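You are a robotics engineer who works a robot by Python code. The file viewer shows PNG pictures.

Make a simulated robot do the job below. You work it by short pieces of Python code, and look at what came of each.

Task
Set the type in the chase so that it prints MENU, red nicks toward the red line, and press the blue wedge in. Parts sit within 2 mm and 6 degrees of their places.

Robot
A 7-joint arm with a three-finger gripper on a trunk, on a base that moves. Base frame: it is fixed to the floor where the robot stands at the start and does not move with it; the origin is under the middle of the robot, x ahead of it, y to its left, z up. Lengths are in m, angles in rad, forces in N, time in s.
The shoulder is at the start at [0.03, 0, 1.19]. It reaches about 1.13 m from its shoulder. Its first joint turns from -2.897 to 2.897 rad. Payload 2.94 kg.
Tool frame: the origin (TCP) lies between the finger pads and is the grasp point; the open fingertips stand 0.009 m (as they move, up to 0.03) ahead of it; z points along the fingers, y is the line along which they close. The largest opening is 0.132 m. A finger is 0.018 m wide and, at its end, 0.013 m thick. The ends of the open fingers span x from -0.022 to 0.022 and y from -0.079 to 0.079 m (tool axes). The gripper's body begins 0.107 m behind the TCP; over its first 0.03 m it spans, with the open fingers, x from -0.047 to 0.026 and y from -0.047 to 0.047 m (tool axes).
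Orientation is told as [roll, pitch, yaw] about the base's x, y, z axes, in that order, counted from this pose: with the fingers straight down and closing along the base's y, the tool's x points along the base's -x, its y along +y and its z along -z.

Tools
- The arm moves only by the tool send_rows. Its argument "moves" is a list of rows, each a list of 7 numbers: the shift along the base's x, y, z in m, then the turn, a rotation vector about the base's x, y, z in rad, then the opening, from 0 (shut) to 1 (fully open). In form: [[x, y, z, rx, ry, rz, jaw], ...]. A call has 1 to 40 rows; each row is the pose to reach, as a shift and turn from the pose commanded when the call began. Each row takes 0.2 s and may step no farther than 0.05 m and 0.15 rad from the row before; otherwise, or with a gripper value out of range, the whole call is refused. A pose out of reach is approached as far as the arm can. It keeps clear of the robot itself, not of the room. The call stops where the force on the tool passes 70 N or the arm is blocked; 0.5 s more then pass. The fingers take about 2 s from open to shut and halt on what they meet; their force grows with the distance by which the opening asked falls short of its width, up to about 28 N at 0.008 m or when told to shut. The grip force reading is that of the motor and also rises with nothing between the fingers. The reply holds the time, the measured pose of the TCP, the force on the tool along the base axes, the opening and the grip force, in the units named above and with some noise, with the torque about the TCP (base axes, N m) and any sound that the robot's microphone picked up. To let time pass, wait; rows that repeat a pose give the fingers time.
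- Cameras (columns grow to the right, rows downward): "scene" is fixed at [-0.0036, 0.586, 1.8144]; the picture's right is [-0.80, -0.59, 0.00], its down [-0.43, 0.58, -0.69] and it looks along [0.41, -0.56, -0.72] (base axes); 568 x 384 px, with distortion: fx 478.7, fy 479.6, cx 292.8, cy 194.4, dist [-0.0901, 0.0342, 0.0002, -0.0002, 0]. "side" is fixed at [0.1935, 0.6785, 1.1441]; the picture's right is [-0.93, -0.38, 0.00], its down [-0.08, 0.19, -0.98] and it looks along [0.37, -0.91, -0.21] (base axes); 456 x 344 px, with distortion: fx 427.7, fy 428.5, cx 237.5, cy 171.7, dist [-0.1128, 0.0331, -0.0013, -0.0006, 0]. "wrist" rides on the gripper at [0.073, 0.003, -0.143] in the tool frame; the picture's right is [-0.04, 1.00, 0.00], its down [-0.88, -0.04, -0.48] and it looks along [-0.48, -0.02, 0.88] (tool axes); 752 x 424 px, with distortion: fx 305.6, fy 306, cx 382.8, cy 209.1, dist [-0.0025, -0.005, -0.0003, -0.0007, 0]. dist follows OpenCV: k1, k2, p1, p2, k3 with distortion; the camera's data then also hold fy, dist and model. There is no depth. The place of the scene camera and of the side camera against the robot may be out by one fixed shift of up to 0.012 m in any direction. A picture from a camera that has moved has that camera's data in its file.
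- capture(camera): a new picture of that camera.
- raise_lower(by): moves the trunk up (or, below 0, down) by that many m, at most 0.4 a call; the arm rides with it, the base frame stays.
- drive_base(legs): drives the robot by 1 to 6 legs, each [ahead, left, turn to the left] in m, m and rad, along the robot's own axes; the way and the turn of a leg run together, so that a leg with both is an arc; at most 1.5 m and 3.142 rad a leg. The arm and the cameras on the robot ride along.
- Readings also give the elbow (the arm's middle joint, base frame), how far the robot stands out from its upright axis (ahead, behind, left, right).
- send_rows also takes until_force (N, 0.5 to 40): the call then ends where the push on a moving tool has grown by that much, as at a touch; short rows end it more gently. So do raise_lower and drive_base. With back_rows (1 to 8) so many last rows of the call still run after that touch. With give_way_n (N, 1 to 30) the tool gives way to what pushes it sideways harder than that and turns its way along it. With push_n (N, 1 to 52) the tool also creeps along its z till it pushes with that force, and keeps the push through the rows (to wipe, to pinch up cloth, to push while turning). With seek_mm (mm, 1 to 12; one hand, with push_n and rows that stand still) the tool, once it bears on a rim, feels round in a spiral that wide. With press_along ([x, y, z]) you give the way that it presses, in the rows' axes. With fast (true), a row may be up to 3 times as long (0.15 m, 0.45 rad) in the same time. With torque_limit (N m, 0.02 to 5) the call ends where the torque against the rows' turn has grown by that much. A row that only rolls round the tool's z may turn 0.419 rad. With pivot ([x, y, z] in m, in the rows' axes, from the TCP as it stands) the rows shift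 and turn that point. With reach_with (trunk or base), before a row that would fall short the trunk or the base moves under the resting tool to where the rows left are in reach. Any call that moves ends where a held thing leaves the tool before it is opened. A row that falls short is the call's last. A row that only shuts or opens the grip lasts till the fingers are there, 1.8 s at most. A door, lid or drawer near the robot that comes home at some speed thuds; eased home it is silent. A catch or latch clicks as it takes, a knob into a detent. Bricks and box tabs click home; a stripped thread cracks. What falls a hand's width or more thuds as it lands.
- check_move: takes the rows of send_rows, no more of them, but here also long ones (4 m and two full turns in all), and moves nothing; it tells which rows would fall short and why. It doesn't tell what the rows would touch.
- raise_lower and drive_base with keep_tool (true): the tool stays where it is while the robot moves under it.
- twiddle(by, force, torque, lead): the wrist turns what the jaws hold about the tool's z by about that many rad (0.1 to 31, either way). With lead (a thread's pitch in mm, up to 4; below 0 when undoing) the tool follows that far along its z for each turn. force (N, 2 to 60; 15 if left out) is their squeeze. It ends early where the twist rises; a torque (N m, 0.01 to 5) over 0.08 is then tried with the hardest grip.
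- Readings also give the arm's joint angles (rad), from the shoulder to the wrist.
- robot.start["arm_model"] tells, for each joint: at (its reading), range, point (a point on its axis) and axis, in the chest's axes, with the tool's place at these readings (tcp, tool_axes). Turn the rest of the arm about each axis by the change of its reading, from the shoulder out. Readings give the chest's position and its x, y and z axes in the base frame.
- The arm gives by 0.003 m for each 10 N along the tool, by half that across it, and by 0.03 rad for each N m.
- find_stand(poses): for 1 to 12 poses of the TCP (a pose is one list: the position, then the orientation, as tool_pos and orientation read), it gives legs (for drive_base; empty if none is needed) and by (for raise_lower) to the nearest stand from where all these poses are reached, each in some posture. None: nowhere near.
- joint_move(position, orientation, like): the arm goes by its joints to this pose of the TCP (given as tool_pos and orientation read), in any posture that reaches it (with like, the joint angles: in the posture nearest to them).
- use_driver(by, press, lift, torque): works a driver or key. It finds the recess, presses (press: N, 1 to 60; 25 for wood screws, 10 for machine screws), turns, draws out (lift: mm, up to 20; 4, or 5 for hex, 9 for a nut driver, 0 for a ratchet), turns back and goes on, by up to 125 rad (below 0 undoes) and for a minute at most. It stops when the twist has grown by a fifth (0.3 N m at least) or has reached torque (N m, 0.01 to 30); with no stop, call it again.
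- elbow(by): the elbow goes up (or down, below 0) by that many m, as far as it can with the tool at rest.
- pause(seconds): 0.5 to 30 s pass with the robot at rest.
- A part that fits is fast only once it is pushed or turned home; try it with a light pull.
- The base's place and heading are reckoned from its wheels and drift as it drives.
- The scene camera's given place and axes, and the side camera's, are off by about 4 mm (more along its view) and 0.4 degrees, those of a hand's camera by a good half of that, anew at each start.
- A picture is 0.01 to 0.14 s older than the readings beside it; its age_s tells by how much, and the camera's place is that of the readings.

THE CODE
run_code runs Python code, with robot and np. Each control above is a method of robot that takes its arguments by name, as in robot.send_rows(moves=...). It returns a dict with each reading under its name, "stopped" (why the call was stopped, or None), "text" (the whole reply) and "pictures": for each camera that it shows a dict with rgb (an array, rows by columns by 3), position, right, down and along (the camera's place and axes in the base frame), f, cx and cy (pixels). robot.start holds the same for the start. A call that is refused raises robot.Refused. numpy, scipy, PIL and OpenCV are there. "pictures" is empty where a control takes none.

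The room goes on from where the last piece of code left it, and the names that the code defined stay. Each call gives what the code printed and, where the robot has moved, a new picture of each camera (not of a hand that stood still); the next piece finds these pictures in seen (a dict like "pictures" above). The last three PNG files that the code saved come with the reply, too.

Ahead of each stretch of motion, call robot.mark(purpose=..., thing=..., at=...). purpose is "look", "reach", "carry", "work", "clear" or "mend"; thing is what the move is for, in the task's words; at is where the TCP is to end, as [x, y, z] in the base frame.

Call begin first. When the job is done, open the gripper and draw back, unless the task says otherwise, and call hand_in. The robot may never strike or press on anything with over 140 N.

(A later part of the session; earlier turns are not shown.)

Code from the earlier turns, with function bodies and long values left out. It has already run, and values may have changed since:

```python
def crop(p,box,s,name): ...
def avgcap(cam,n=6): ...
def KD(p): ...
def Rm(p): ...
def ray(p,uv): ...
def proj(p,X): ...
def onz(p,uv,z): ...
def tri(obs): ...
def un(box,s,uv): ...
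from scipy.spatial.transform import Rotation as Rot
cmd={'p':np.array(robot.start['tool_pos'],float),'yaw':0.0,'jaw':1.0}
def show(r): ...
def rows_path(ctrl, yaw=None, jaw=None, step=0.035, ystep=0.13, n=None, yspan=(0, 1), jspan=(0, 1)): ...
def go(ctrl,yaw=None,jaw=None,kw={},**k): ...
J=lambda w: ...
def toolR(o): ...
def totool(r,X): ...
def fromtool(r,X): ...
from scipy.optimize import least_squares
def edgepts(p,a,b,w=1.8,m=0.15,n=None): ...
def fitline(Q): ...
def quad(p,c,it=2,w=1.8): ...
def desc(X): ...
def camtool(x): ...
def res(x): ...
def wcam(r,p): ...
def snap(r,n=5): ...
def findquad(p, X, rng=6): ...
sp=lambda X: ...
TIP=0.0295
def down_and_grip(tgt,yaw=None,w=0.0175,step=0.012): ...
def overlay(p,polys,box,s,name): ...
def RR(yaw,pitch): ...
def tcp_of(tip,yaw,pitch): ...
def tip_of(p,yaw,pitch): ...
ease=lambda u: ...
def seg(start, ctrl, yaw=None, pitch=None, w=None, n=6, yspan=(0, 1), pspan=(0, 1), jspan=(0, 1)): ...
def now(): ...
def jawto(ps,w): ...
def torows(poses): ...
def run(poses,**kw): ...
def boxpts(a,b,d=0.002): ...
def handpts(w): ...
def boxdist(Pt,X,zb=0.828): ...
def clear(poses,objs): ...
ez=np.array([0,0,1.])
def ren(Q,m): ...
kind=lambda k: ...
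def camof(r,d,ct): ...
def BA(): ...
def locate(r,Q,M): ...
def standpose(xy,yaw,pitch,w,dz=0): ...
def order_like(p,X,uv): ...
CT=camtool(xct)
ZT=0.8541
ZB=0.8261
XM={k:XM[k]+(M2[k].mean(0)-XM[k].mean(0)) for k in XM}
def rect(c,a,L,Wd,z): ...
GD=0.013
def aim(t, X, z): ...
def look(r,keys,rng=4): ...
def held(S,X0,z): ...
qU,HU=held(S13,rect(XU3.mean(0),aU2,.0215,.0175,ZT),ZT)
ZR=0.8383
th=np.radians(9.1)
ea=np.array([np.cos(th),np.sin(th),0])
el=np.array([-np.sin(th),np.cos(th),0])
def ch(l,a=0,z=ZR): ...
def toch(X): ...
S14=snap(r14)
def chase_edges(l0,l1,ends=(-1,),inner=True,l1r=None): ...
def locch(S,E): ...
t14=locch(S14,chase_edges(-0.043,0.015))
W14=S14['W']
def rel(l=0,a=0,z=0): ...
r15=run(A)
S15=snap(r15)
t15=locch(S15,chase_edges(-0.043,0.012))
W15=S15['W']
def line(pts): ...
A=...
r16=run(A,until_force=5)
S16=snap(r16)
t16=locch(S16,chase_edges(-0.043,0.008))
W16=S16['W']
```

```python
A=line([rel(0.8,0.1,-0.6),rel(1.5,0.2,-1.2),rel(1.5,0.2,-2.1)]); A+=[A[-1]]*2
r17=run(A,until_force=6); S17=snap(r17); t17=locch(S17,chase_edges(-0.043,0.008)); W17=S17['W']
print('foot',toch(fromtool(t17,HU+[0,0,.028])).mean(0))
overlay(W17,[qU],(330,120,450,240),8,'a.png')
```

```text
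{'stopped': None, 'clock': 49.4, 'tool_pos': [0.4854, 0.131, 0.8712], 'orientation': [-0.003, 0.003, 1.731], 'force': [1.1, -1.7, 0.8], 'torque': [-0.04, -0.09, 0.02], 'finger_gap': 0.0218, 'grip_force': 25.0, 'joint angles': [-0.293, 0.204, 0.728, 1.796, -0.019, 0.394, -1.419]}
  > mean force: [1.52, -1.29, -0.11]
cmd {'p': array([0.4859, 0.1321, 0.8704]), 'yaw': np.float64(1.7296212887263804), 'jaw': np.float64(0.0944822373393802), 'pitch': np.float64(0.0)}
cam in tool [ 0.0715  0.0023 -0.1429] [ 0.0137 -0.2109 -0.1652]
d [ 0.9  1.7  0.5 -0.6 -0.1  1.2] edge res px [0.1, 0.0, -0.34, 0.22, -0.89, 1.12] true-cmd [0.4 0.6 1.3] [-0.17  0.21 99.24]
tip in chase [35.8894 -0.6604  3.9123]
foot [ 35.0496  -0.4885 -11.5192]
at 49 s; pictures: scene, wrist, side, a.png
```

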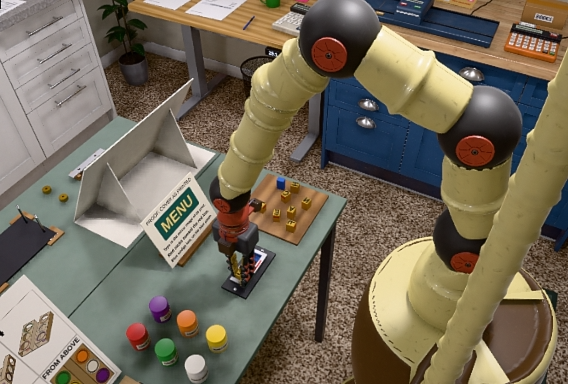

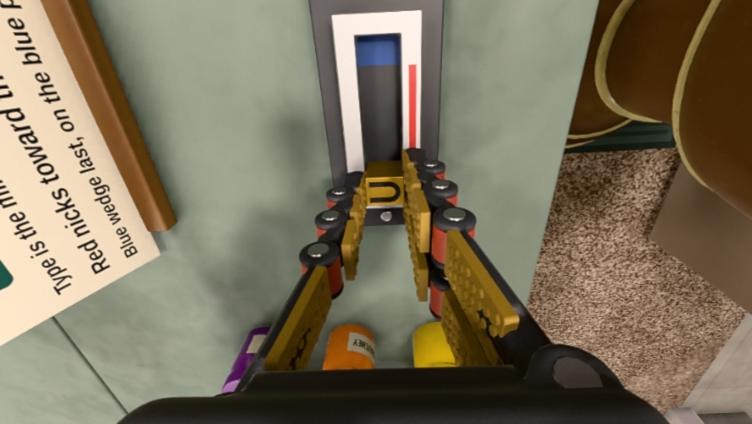

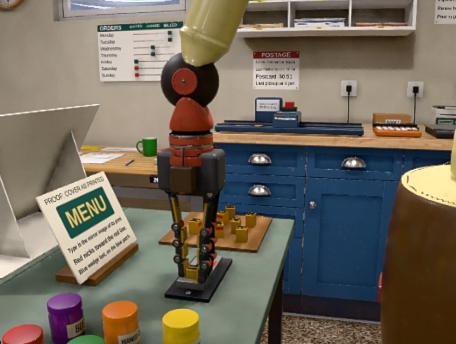

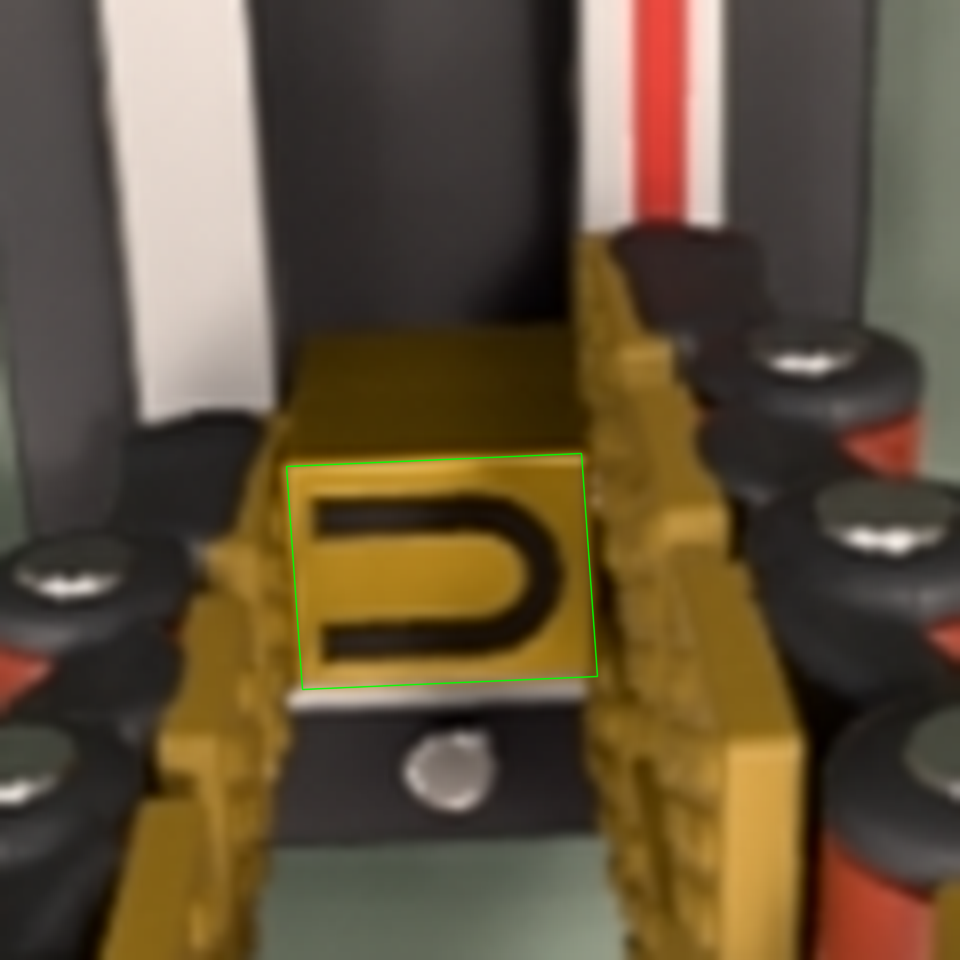

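```python
XM['U']=rect(ch(0.035,-0.0005),th,.0215,.0175,ZT)
robot.mark(purpose='clear',thing='type U',at=[float(v) for v in cmd['p']])
run(jawto(now(),0.034))
hov=XM['N'].mean(0)+[0,0,0.012]; p0=now()
A=seg(p0,[p0[0]+ez*0.09,p0[0]+ez*0.05,hov+ez*0.04,hov],np.radians(0.7),n=22,yspan=(0.12,0.97))
obs={k:XM[k] for k in 'UWCHEAMNF'}
print(clear(A,obs), np.linalg.norm(np.diff(np.array(torows(A))[:,3:6],axis=0),axis=1).max(),robot.check_move(moves=torows(A))['text']); print(np.array([a[0] for a in A[:5]]))
robot.mark(purpose='reach',thing='type N',at=[float(hov[0]),float(hov[1]),ZT-GD+TIP])
r18=run(A); S18=snap(r18); W18=S18['W']
q=findquad(W18,XM['N'],5); XN=np.array([onz(W18,u,ZT) for u in q]); print(desc(XN),desc(totool(r18,XN)))
overlay(W18,[q]+[proj(W18,XM[k]) for k in ('F','A','H','C','U','out')],(290,60,752,260),3,'a.png')
crop(S18['side'],(150,220,250,310),10,'b.png')
```

```text
{'stopped': None, 'clock': 50.6, 'tool_pos': [0.4849, 0.1315, 0.8712], 'orientation': [-0.001, 0.003, 1.731], 'force': [0.7, -0.1, 2.3], 'torque': [0.01, 0.0, -0.04], 'finger_gap': 0.0331, 'grip_force': 0.0, 'joint angles': [-0.293, 0.204, 0.728, 1.794, -0.019, 0.394, -1.419]}
  > mean force: [0.83, -0.79, 1.4]
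cmd {'p': array([0.4859, 0.1321, 0.8704]), 'yaw': np.float64(1.7296212887263804), 'jaw': 0.25699168556311414, 'pitch': np.float64(0.0)}
{'U': 5.1, 'W': 72.0, 'C': 33.4, 'H': 40.9, 'E': 36.4, 'A': 13.8, 'M': 73.3, 'N': 12.9, 'F': 32.9, 'board': 19.2} 0.12135643405852814 every row is in reach
[[0.4859 0.1321 0.8477]
 [0.4859 0.132  0.8569]
 [0.486  0.1312 0.8684]
 [0.4861 0.1279 0.8815]
 [0.4866 0.1176 0.8924]]
{'stopped': None, 'clock': 56.0, 'tool_pos': [0.499, -0.1596, 0.8948], 'orientation': [-0.001, 0.002, 0.011], 'force': [0.0, -0.3, 0.4], 'torque': [0.0, 0.0, 0.01], 'finger_gap': 0.0331, 'grip_force': 0.1, 'joint angles': [0.34, 0.204, 0.689, 1.758, 0.007, 0.475, -0.356]}
cmd {'p': array([ 0.4998, -0.1586,  0.8956]), 'yaw': np.float64(0.012217304763960213), 'jaw': np.float64(0.25699168556311414), 'pitch': np.float64(0.0)}
cam in tool [ 0.0711  0.0028 -0.1436] [-0.0581  0.0429 -0.125 ]
c=[ 0.4996 -0.1591  0.8541] len=[21.6 17.7 21.4 17.4] ang=[1.6 0.5 0.7 1.2] c=[-0.0007  0.0006  0.0407] len=[21.6 17.7 21.4 17.4] ang=[-1.   0.1 -0.1 -0.5]
at 56 s; pictures: scene, wrist, side, a.png, b.png
```

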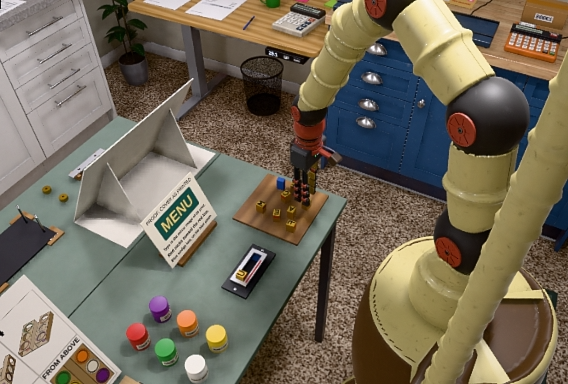

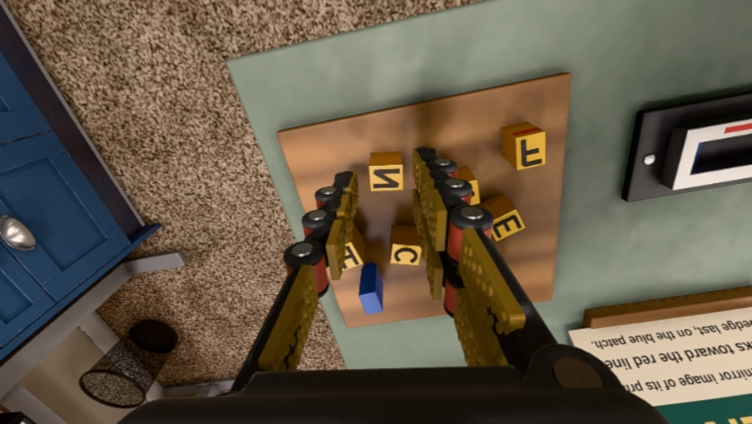

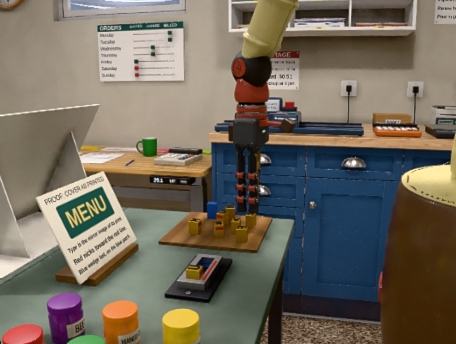

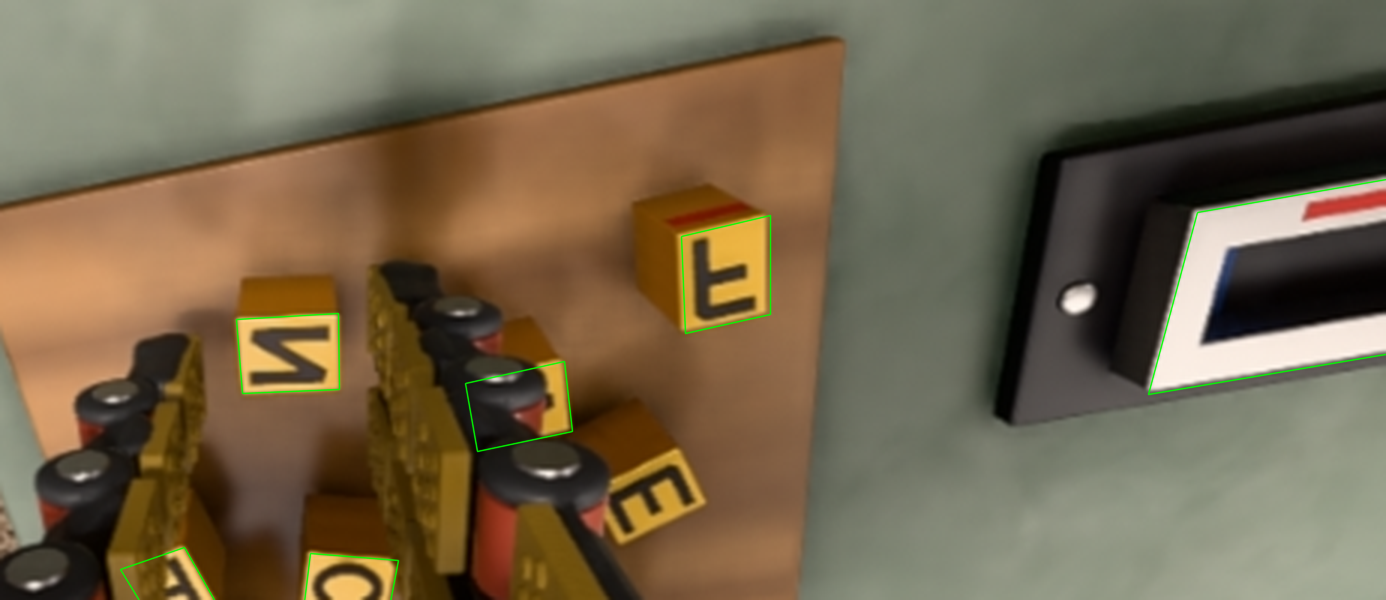

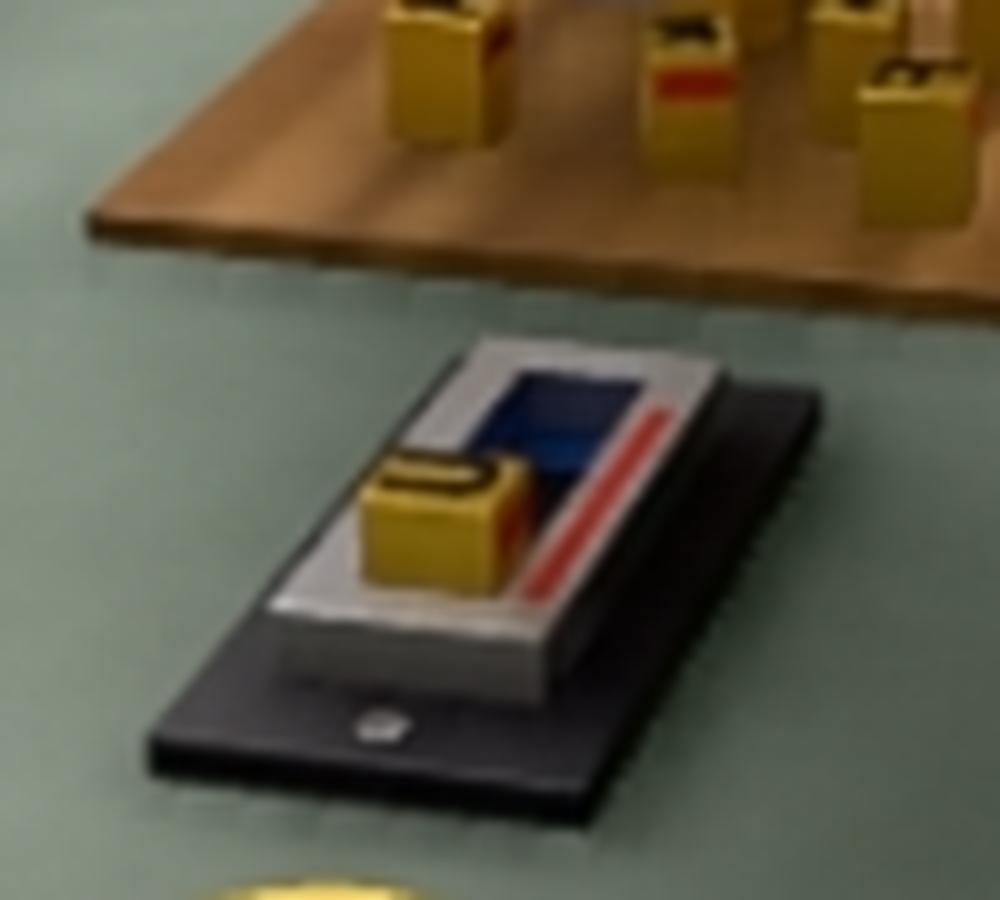

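```python
g=aim(r18,XN,ZT-GD); g[:2]=(g[:2]+now()[0][:2])/2
A=seg(now(),[[g[0],g[1],g[2]+0.018],g],np.radians(0.9),n=5); A+=jawto(A[-1],0.0125)*2
print(clear(A[:-2],{k:XM[k] for k in 'ACH'}))
robot.mark(purpose='reach',thing='type N',at=[float(v) for v in tcp_of(*A[-1][:3])])
r19=run(A); S19=look(r19,'FC')
qN,HN=held(S19,XN,ZT)
overlay(S19['W'],[qN],(310,120,460,250),8,'a.png')
```

```text
{'A': 5.5, 'C': 30.2, 'H': 37.7, 'board': 12.6}
{'stopped': None, 'clock': 58.4, 'tool_pos': [0.4991, -0.158, 0.8693], 'orientation': [-0.003, 0.003, 0.02], 'force': [-0.1, -0.6, 0.3], 'torque': [-0.03, -0.02, -0.02], 'finger_gap': 0.022, 'grip_force': 25.0, 'joint angles': [0.339, 0.248, 0.71, 1.737, 0.007, 0.433, -0.361]}
  > mean force: [0.12, 0.01, -0.25]
cmd {'p': array([ 0.5001, -0.1583,  0.8706]), 'yaw': np.float64(0.015707963267948967), 'jaw': 0.0944822373393802, 'pitch': np.float64(0.0)}
cam in tool [ 0.0725  0.0029 -0.1442] [ 0.1593 -0.0823 -0.2015]
locate d [ 0.  -0.   0.6  0.7  0.3 -1.3] rms 2.88 true-cmd [-0.9  0.2 -0.7] [-0.13  0.19  1.07]
held c=[-0.0007 -0.      0.0158] len=[21.5 17.5 21.6 17.6] ang=[1.2 0.4 1.  0.6]
at 58 s; pictures: scene, wrist, side, a.png
```

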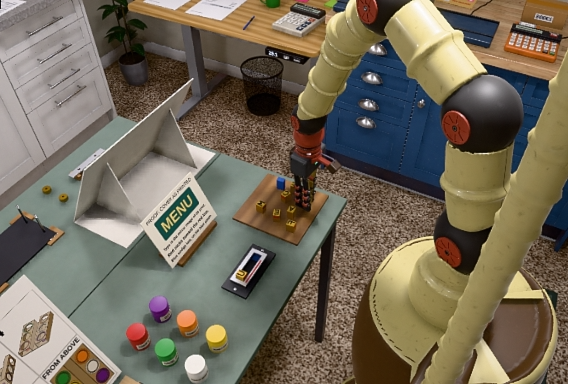

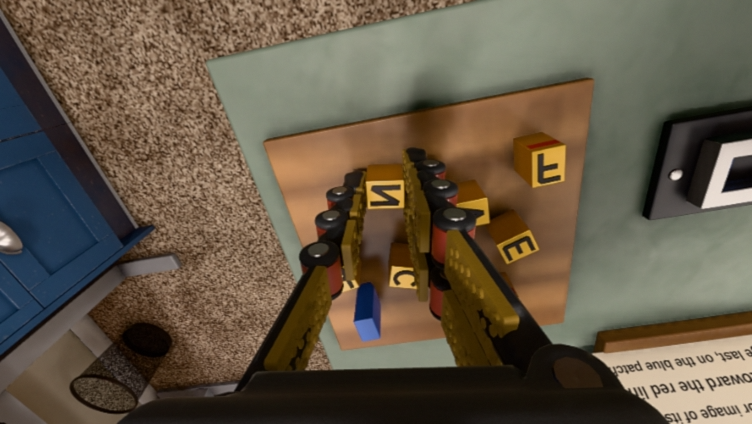

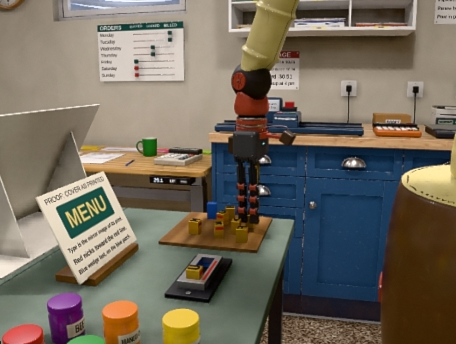

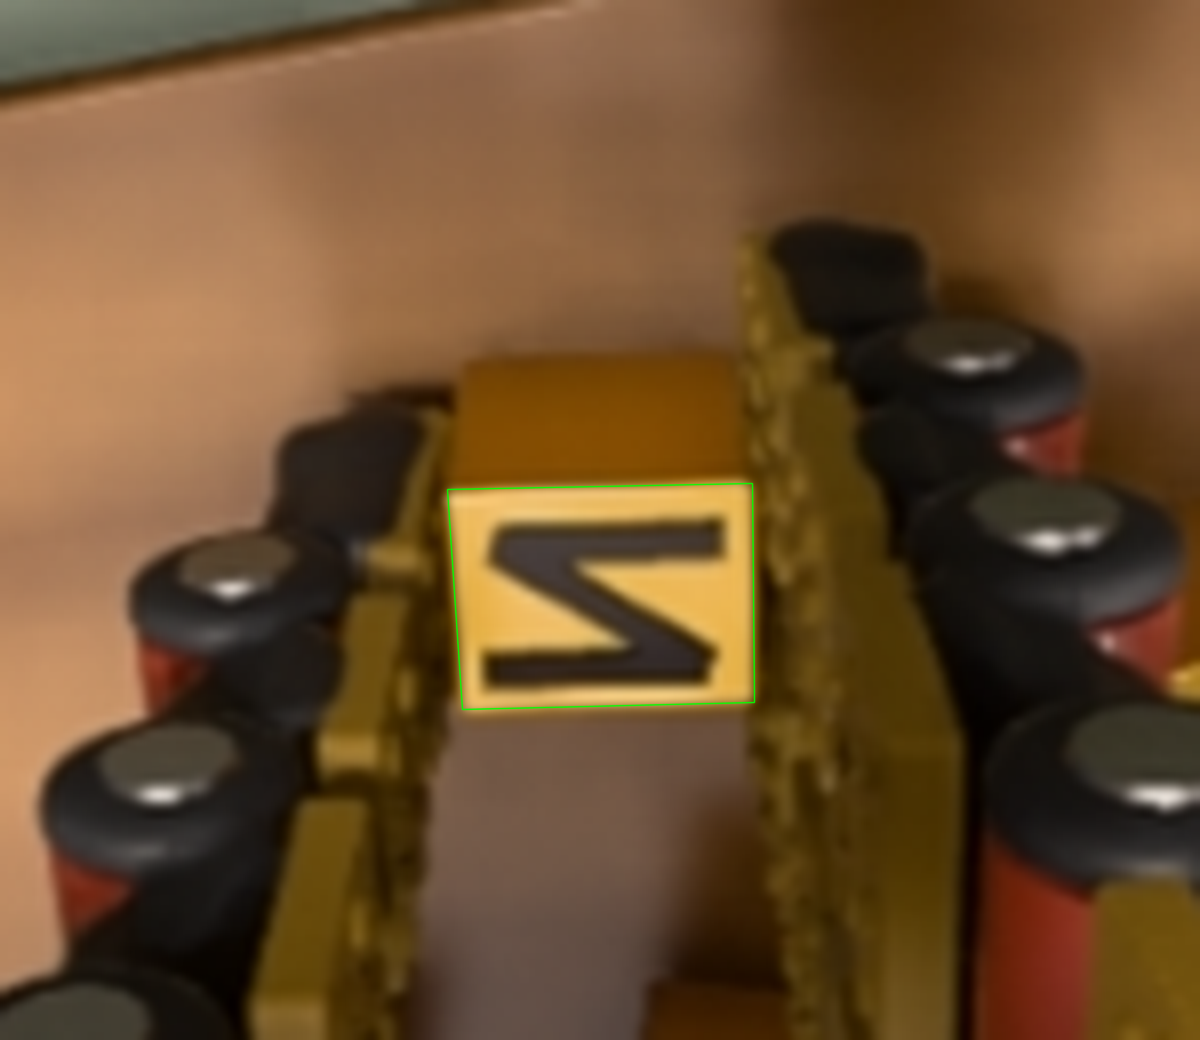

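```python
def footclear(A,objs):
    F=boxpts([-.009,-.011,.03],[.009,.011,.045],.003)
    return {k:round(float(min(boxdist(F@toolR([0,p,y]).T+tcp_of(t,y,p),X) for t,y,p,w in A))*1000,1) for k,X in objs.items()}
OFF=np.array([0.0008,0.0006,0.0003])
del XM['N']
hov=ch(0.002,0,0.857)-OFF; p0=now()
A=seg(p0,[p0[0]+ez*0.09,p0[0]+ez*0.05,hov+ez*0.035,hov+ez*0.004],th-np.pi/2+0.008,n=20,yspan=(0.14,0.97))
A+=seg(A[-1],[hov],n=2)
obs={k:XM[k] for k in 'UCEAF'}
print(clear([(a[0],a[1],a[2],.022) for a in A],obs),footclear(A,obs), np.linalg.norm(np.diff(np.array(torows(A))[:,3:6],axis=0),axis=1).max())
t=robot.check_move(moves=torows(A))['text']; print(t); assert t.startswith('every') and min(footclear(A,obs).values())>8
robot.mark(purpose='carry',thing='type N',at=[float(v) for v in ch(0.017,0,0.870)])
r20=run(A); S20=snap(r20); W20=S20['W']
overlay(W20,[qN,proj(W20,XM['in']),proj(W20,XM['out']),proj(W20,XM['U'])],(310,60,470,260),6,'a.png')
```

```text
{'U': 3.1, 'C': 30.3, 'E': 41.1, 'A': 13.3, 'F': 37.1, 'board': 19.4} {'U': 15.2, 'C': 42.3, 'E': 31.2, 'A': 25.5, 'F': 23.9} 0.1130232458867857
every row is in reach
{'stopped': None, 'clock': 63.8, 'tool_pos': [0.4915, 0.0989, 0.8848], 'orientation': [-0.007, 0.002, -1.405], 'force': [0.1, 1.3, -1.2], 'torque': [-0.04, 0.0, 0.02], 'finger_gap': 0.022, 'grip_force': 25.3, 'joint angles': [-0.215, 0.197, 0.688, 1.826, 0.0, 0.422, 1.62]}
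cmd {'p': array([0.4916, 0.0986, 0.8862]), 'yaw': np.float64(-1.4039713648634127), 'jaw': np.float64(0.0944822373393802), 'pitch': np.float64(0.0)}
cam in tool [ 0.0729  0.0042 -0.1423] [ 0.0006 -0.0806 -0.0518]
at 64 s; pictures: scene, wrist, side, a.png
```

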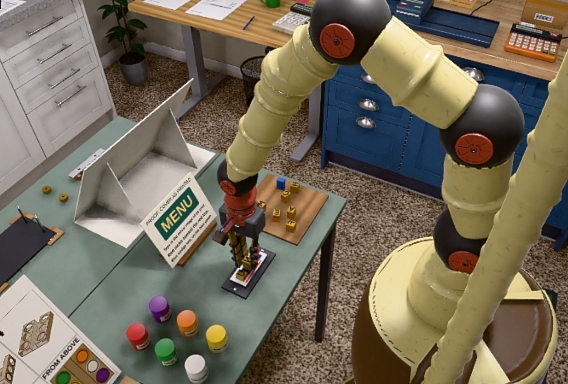

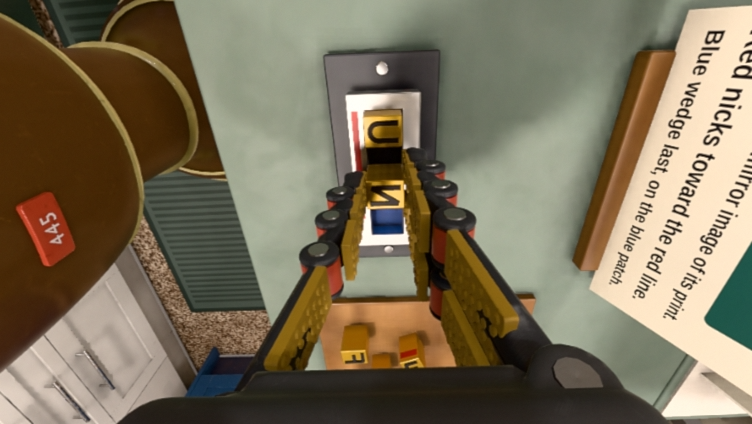

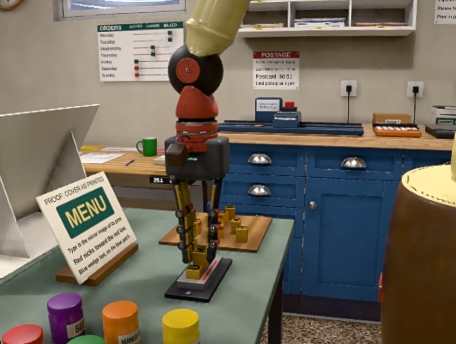

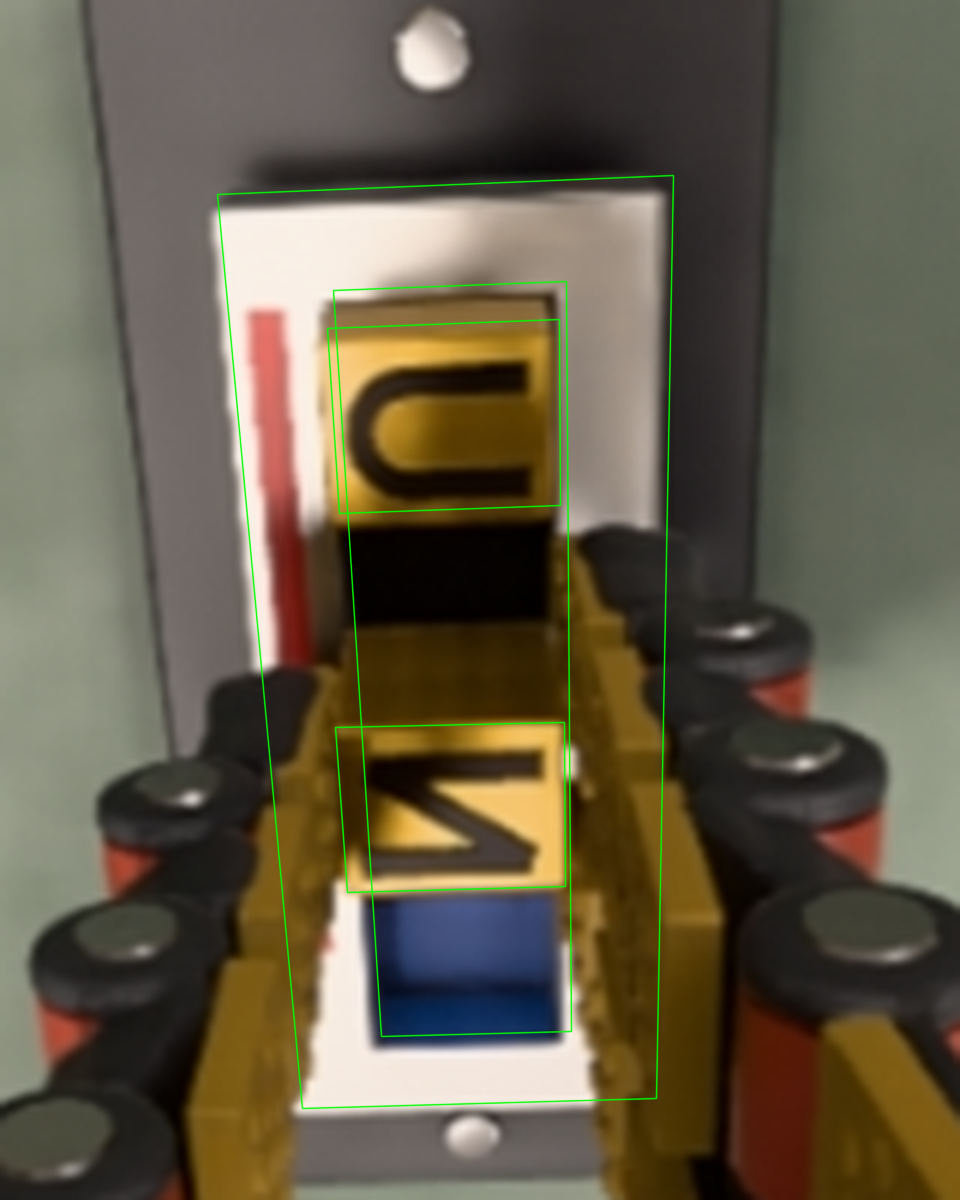

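```python
E2=[(ch(0.026,0.0222),ch(0.052,0.0222)),(ch(0.01,-0.0222),ch(0.052,-0.0222)),(ch(0.0538,-0.021),ch(0.0538,0.021)),
    (ch(-0.044,-0.0118),ch(-0.026,-0.0118)),(ch(-0.044,0.0118),ch(-0.032,0.0118)),(ch(-0.0447,-0.011),ch(-0.0447,0.011)),(ch(-0.0538,-0.018),ch(-0.0538,0.012))]
t20=locch(S20,E2); W20=S20['W']
Ft=toch(fromtool(t20,HN+[0,0,.028])); print('foot',Ft.mean(0),Ft)
print('foot edge seen',toch([onz(W20,un((310,60),6,u),ZR+Ft[:,2].mean()/1000) for u in [(347,628),(548,622)]]))
print('U',toch([onz(W20,un((310,60),6,u),ZT) for u in [(321,341),(552,331),(555,520),(332,526)]]))
overlay(W20,[qN,proj(W20,XM['in']),proj(W20,XM['out']),proj(W20,XM['U']),proj(W20,fromtool(t20,HN+[0,0,.028]))],(310,60,470,260),6,'a.png')
```

```text
d [ 0.8  1.5  0.2  0.8 -0.   3.7] edge res px [-0.08, 0.16, -0.04, -0.06, -0.03, -0.18, 0.23] true-cmd [ 0.7  1.8 -1.2] [ -0.39   0.16 -80.29]
tip in chase [ 3.276  -0.102  17.1787]
foot [ 2.6277 -0.2178  2.8326] [[ 11.5115 -11.0048   2.876 ]
 [ 11.2738  10.5208   2.7795]
 [ -6.2042  10.5984   2.7891]
 [ -6.0701 -10.9856   2.886 ]]
foot edge seen [[ 11.0824 -11.2642   2.8326]
 [ 11.0576  10.3924   2.8326]]
U [[ 43.8809 -10.9778  15.8   ]
 [ 44.0544  10.5244  15.8   ]
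 [ 26.1293  10.6728  15.8   ]
 [ 26.2507 -11.0921  15.8   ]]
at 64 s; pictures: a.png
```

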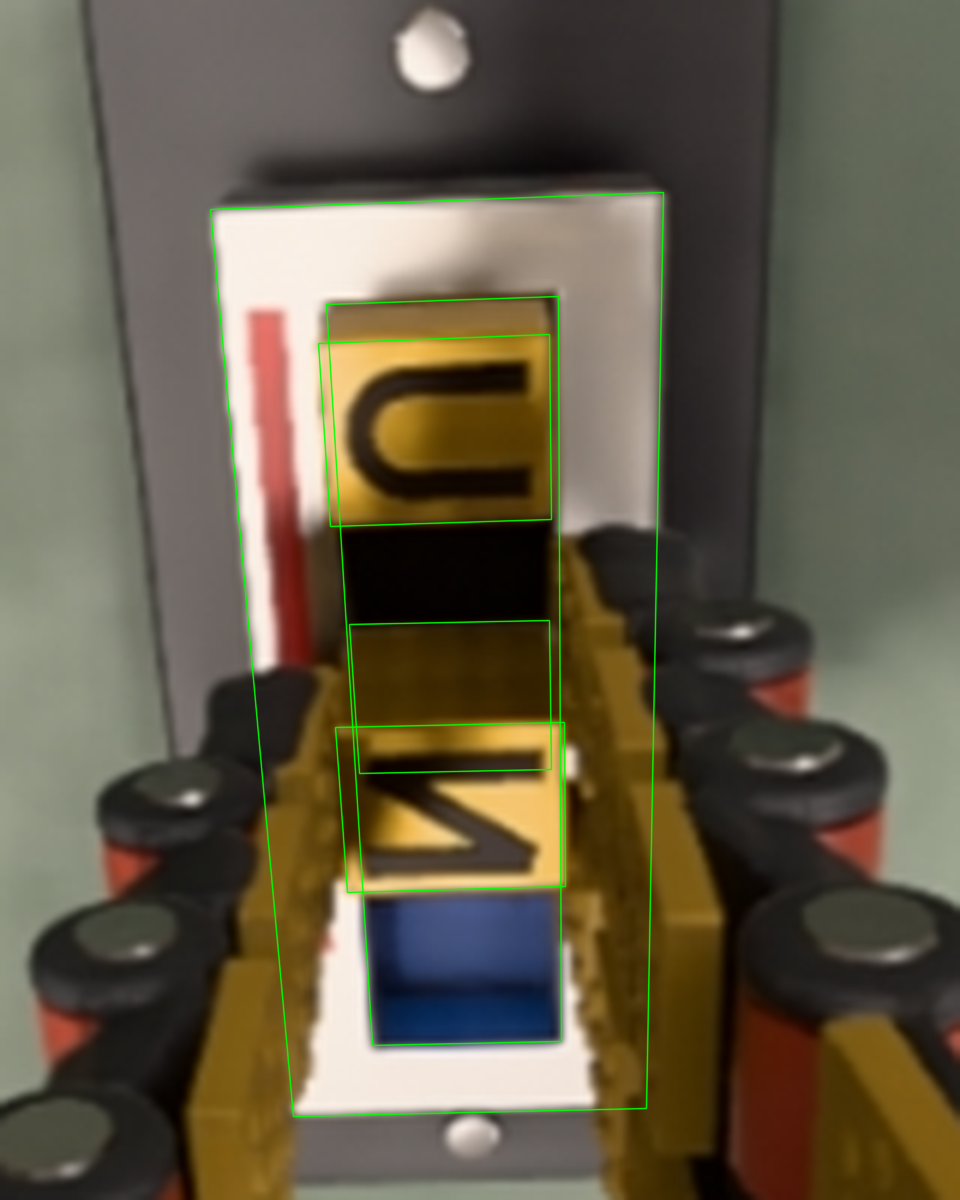

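```python
A=line([rel(-0.8,0.3,-0.6),rel(-1.4,0.35,-1.8),rel(-1.5,0.35,-3.8),rel(-1.5,0.4,-6.5),rel(-1.5,0.5,-9.5),rel(-1.5,0.6,-12),rel(-1.5,0.7,-13.4)]); A+=[A[-1]]
r21=run(A,until_force=5); S21=snap(r21)
E2[0]=(ch(0.03,0.0222),ch(0.052,0.0222)); E2[1]=(ch(0.014,-0.0222),ch(0.052,-0.0222))
t21=locch(S21,E2); W21=S21['W']
Ft=toch(fromtool(t21,HN+[0,0,.028])); print('foot',Ft.mean(0))
overlay(W21,[qN,proj(W21,XM['out']),proj(W21,XM['U'])],(310,60,470,260),6,'a.png')
```

```text
{'stopped': None, 'clock': 65.6, 'tool_pos': [0.4917, 0.0965, 0.8735], 'orientation': [-0.007, 0.002, -1.405], 'force': [-0.2, -0.6, -0.8], 'torque': [0.01, -0.01, 0.0], 'finger_gap': 0.022, 'grip_force': 25.1, 'joint angles': [-0.209, 0.218, 0.698, 1.813, 0.0, 0.401, 1.614]}
cmd {'p': array([0.4925, 0.0973, 0.8728]), 'yaw': np.float64(-1.4039713648634127), 'jaw': np.float64(0.0944822373393802), 'pitch': np.float64(0.0)}
cam in tool [ 0.0728  0.0049 -0.1418] [ 0.039  -0.144  -0.1426]
d [ 1.4  1.5 -0.5  1.6 -0.   4.3] edge res px [-0.06, 0.17, -0.06, -0.03, -0.06, -0.1, 0.22] true-cmd [0.6 0.8 0.2] [ -0.39   0.21 -80.26]
tip in chase [0.7933 0.3259 5.2228]
foot [ 0.1564  0.2118 -9.1238]
at 66 s; pictures: scene, wrist, side, a.png
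```

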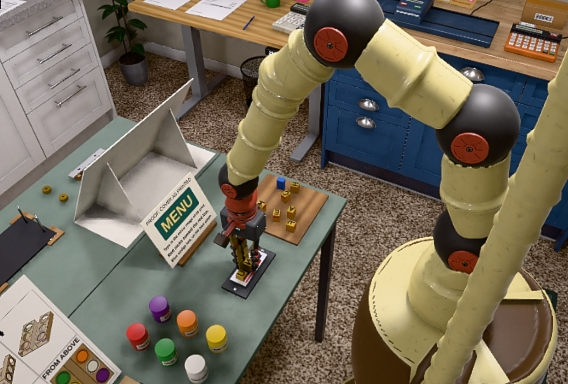

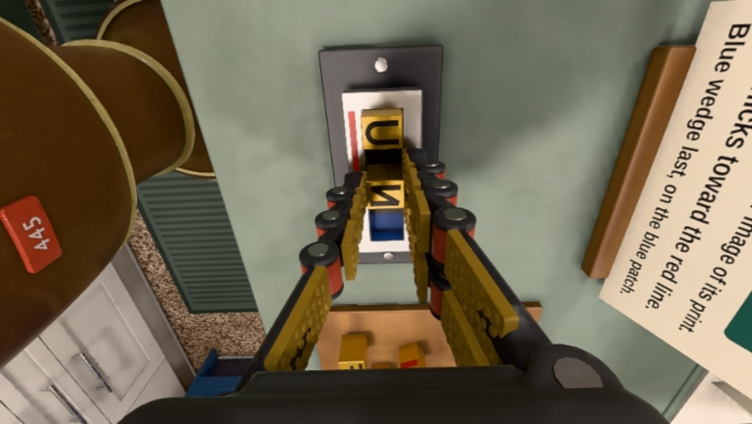

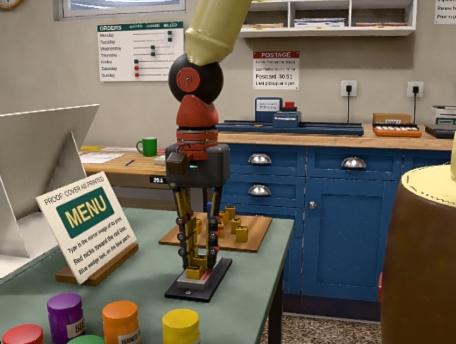

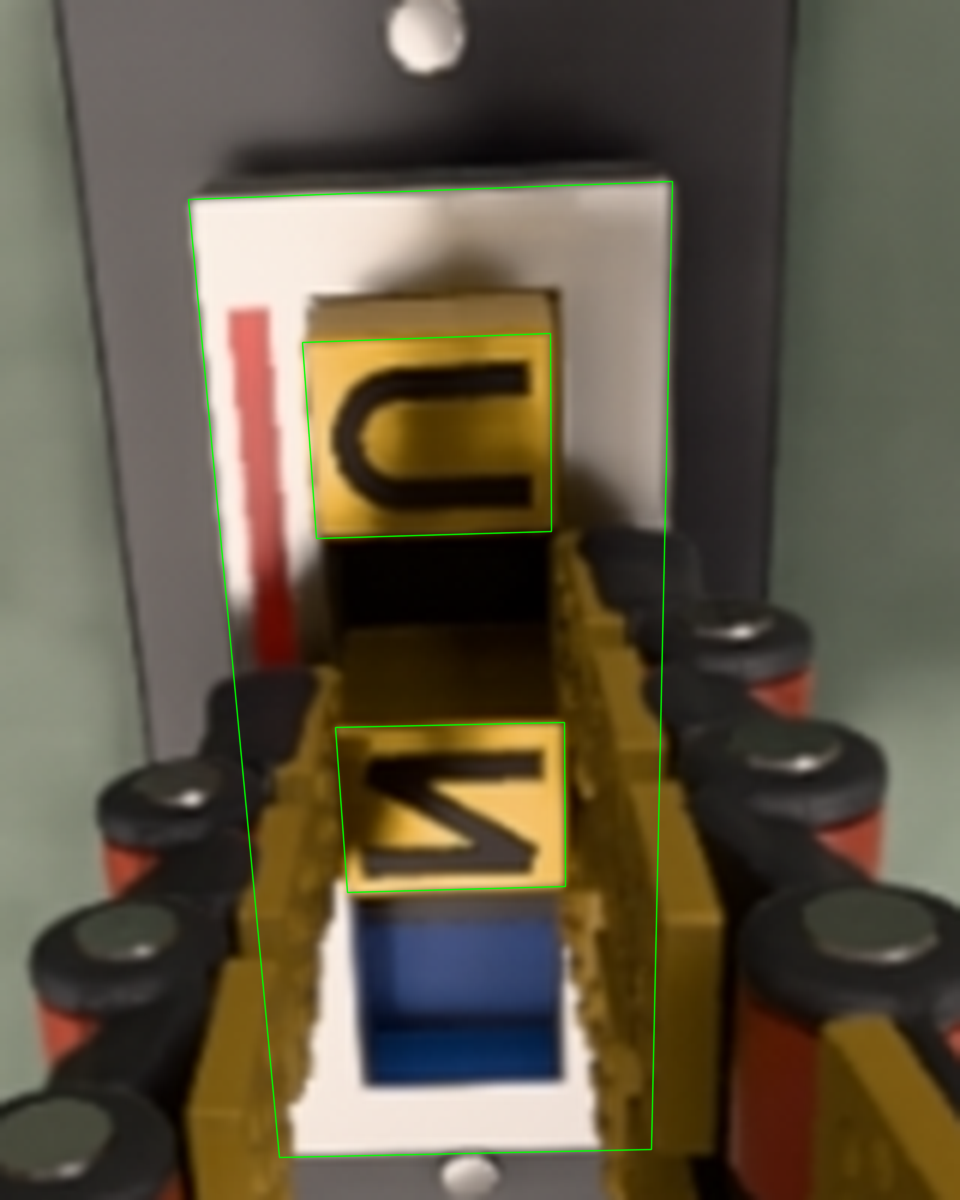

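```python
A=line([rel(1.5,0.2,-0.3),rel(4,0.3,-0.7),rel(7.5,0.2,-1.1),rel(11,0.1,-1.4),rel(14,0,-1.7),rel(15.8,-0.1,-2.0),rel(16.6,-0.1,-2.6)]); A+=[A[-1]]*2
r22=run(A,until_force=6); S22=snap(r22)
E3=[(ch(0.044,0.0222),ch(0.053,0.0222)),(ch(0.03,-0.0222),ch(0.053,-0.0222)),E2[2],(ch(-0.044,-0.0118),ch(-0.012,-0.0118)),(ch(-0.044,0.0118),ch(-0.025,0.0118))]+E2[5:]
t22=locch(S22,E3); W22=S22['W']
Ft=toch(fromtool(t22,HN+[0,0,.028])); print('foot',Ft.mean(0))
overlay(W22,[qN,proj(W22,XM['out']),proj(W22,XM['U'])],(310,90,470,280),6,'a.png')
```

```text
{'stopped': None, 'clock': 67.6, 'tool_pos': [0.489, 0.1132, 0.8705], 'orientation': [-0.007, 0.0, -1.405], 'force': [-0.4, -1.4, -0.8], 'torque': [-0.04, 0.0, -0.01], 'finger_gap': 0.022, 'grip_force': 24.6, 'joint angles': [-0.246, 0.225, 0.7, 1.808, -0.003, 0.4, 1.655]}
  > mean force: [-0.41, -1.94, -0.52]
cmd {'p': array([0.4898, 0.1136, 0.8702]), 'yaw': np.float64(-1.4039713648634127), 'jaw': np.float64(0.0944822373393802), 'pitch': np.float64(0.0)}
cam in tool [ 0.0724  0.0038 -0.1434] [-0.0218 -0.0747 -0.0492]
d [ 1.6  1.4 -0.2  1.6 -0.1  6. ] edge res px [-0.06, 0.13, -0.03, -0.06, -0.03, -0.2, 0.38] true-cmd [0.8 0.9 0.1] [ -0.38   0.09 -80.16]
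tip in chase [17.4554  0.4774  2.4625]
foot [ 16.7884   0.3666 -11.8828]
at 68 s; pictures: scene, wrist, side, a.png
```

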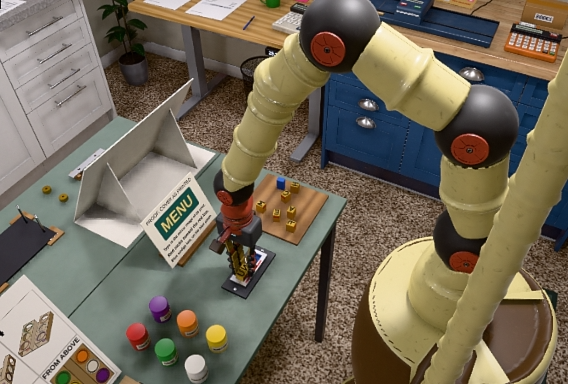

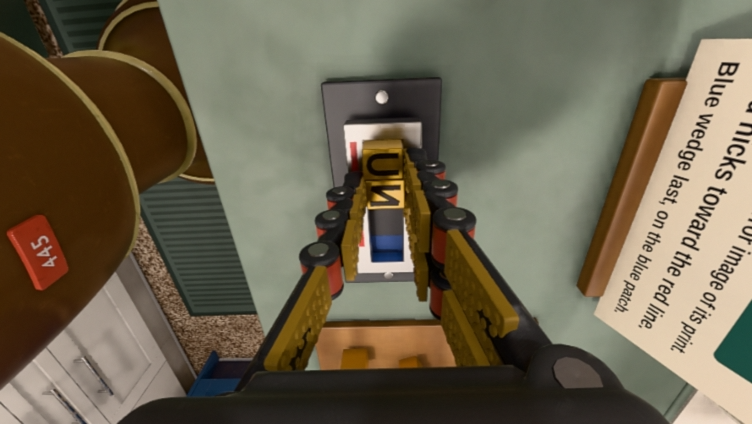

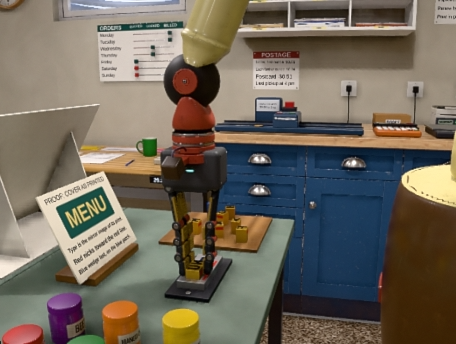

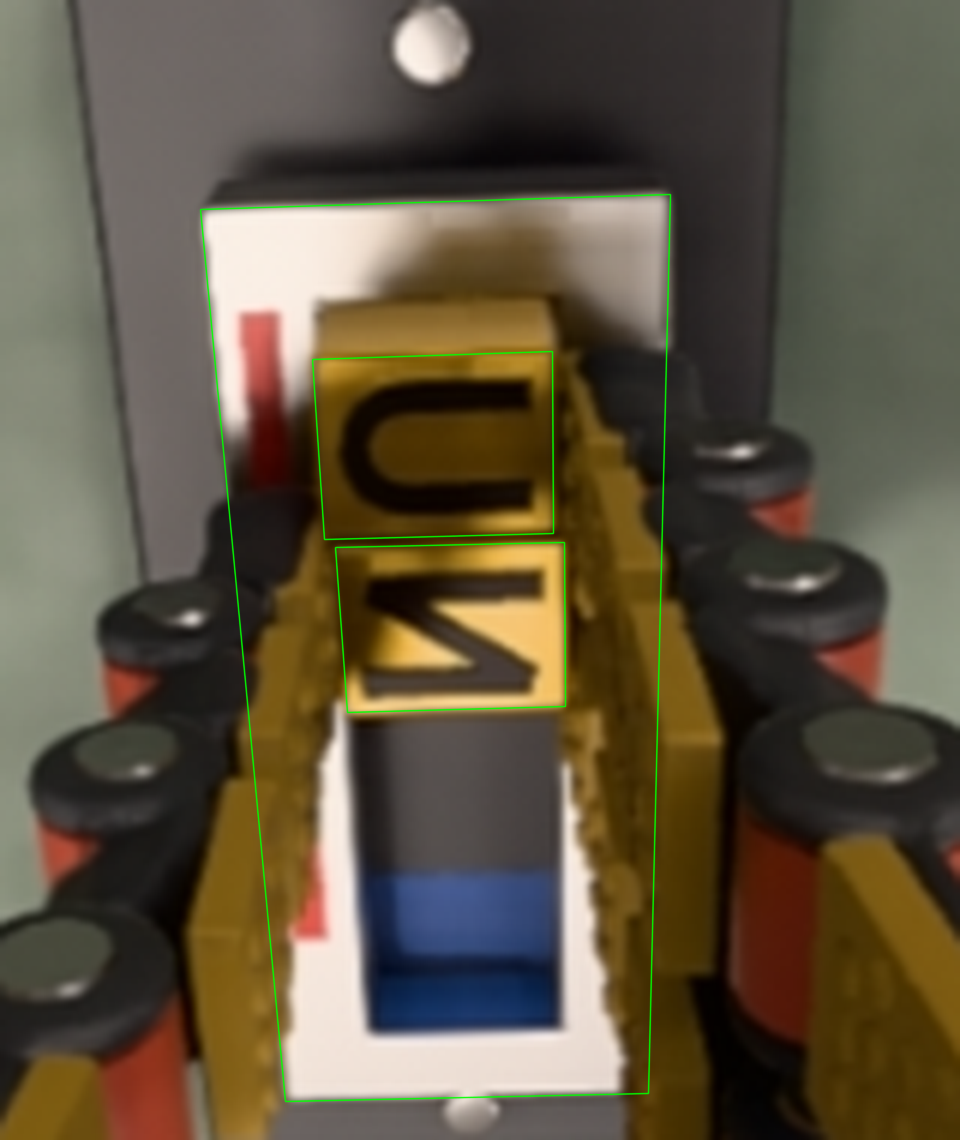

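```python
XM['N']=rect(ch(0.0168,0.0004),th,.0215,.0175,ZT)
robot.mark(purpose='clear',thing='type N',at=[float(v) for v in cmd['p']])
run(jawto(now(),0.034))
hov=XM['E'].mean(0)+[0.0003,0,0.012]; p0=now()
A=seg(p0,[p0[0]+ez*0.09,p0[0]+ez*0.05,hov+ez*0.04,hov],np.radians(31),n=22,yspan=(0.14,1))
obs={k:XM[k] for k in 'UWCHEAMNF'}
cl=clear(A,obs); t=robot.check_move(moves=torows(A))['text']
print(cl, np.linalg.norm(np.diff(np.array(torows(A))[:,3:6],axis=0),axis=1).max(),t, clear([(hov-ez*.025,np.radians(31),0,.034)],obs))
assert t.startswith('every') and min(cl.values())>4
robot.mark(purpose='reach',thing='type E',at=[float(hov[0]),float(hov[1]),ZT-GD+TIP])
r23=run(A); S23=snap(r23); W23=S23['W']
q=findquad(W23,XM['E'],5); XE=np.array([onz(W23,u,ZT) for u in q]); print(desc(XE),desc(totool(r23,XE)))
overlay(W23,[q]+[proj(W23,XM[k]) for k in ('F','A','N','U','out')],(290,60,752,280),3,'a.png')
crop(S23['side'],(150,220,250,310),10,'b.png')
```

```text
{'stopped': None, 'clock': 68.6, 'tool_pos': [0.4893, 0.1135, 0.8708], 'orientation': [-0.009, -0.002, -1.405], 'force': [1.5, -4.0, 1.9], 'torque': [-0.05, -0.04, 0.03], 'finger_gap': 0.0331, 'grip_force': 0.1, 'joint angles': [-0.25, 0.225, 0.7, 1.806, -0.01, 0.4, 1.662]}
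  > mean force: [0.61, -3.41, 0.99]
cmd {'p': array([0.4898, 0.1136, 0.8702]), 'yaw': np.float64(-1.4039713648634127), 'jaw': 0.25699168556311414, 'pitch': np.float64(0.0)}
{'U': 5.7, 'W': 71.2, 'C': 31.1, 'H': 74.4, 'E': 12.8, 'A': 22.7, 'M': 25.7, 'N': 5.1, 'F': 15.1, 'board': 17.2} 0.13611819472159725 every row is in reach {'U': 160.9, 'W': 68.3, 'C': 22.0, 'H': 68.1, 'E': 5.7, 'A': 19.0, 'M': 22.2, 'N': 142.7, 'F': 8.1, 'board': 12.6}
{'stopped': None, 'clock': 73.5, 'tool_pos': [0.5394, -0.0769, 0.8951], 'orientation': [-0.002, 0.003, 0.543], 'force': [-0.1, 0.0, -0.7], 'torque': [-0.02, 0.01, -0.04], 'finger_gap': 0.0331, 'grip_force': 0.1, 'joint angles': [0.155, 0.255, 0.646, 1.731, 0.002, 0.492, -0.7]}
cmd {'p': array([ 0.5394, -0.0752,  0.8956]), 'yaw': np.float64(0.5410520681182422), 'jaw': np.float64(0.25699168556311414), 'pitch': np.float64(0.0)}
cam in tool [ 0.0715  0.0041 -0.1421] [ 0.0706  0.1163 -0.0481]
c=[ 0.5388 -0.076   0.8541] len=[22.  17.8 21.8 17.8] ang=[31.3 30.7 31.3 31.2] c=[-0.0001  0.0011  0.041 ] len=[22.  17.8 21.8 17.8] ang=[-0.2  0.4 -0.2 -0. ]
at 73 s; pictures: scene, wrist, side, a.png, b.png
```

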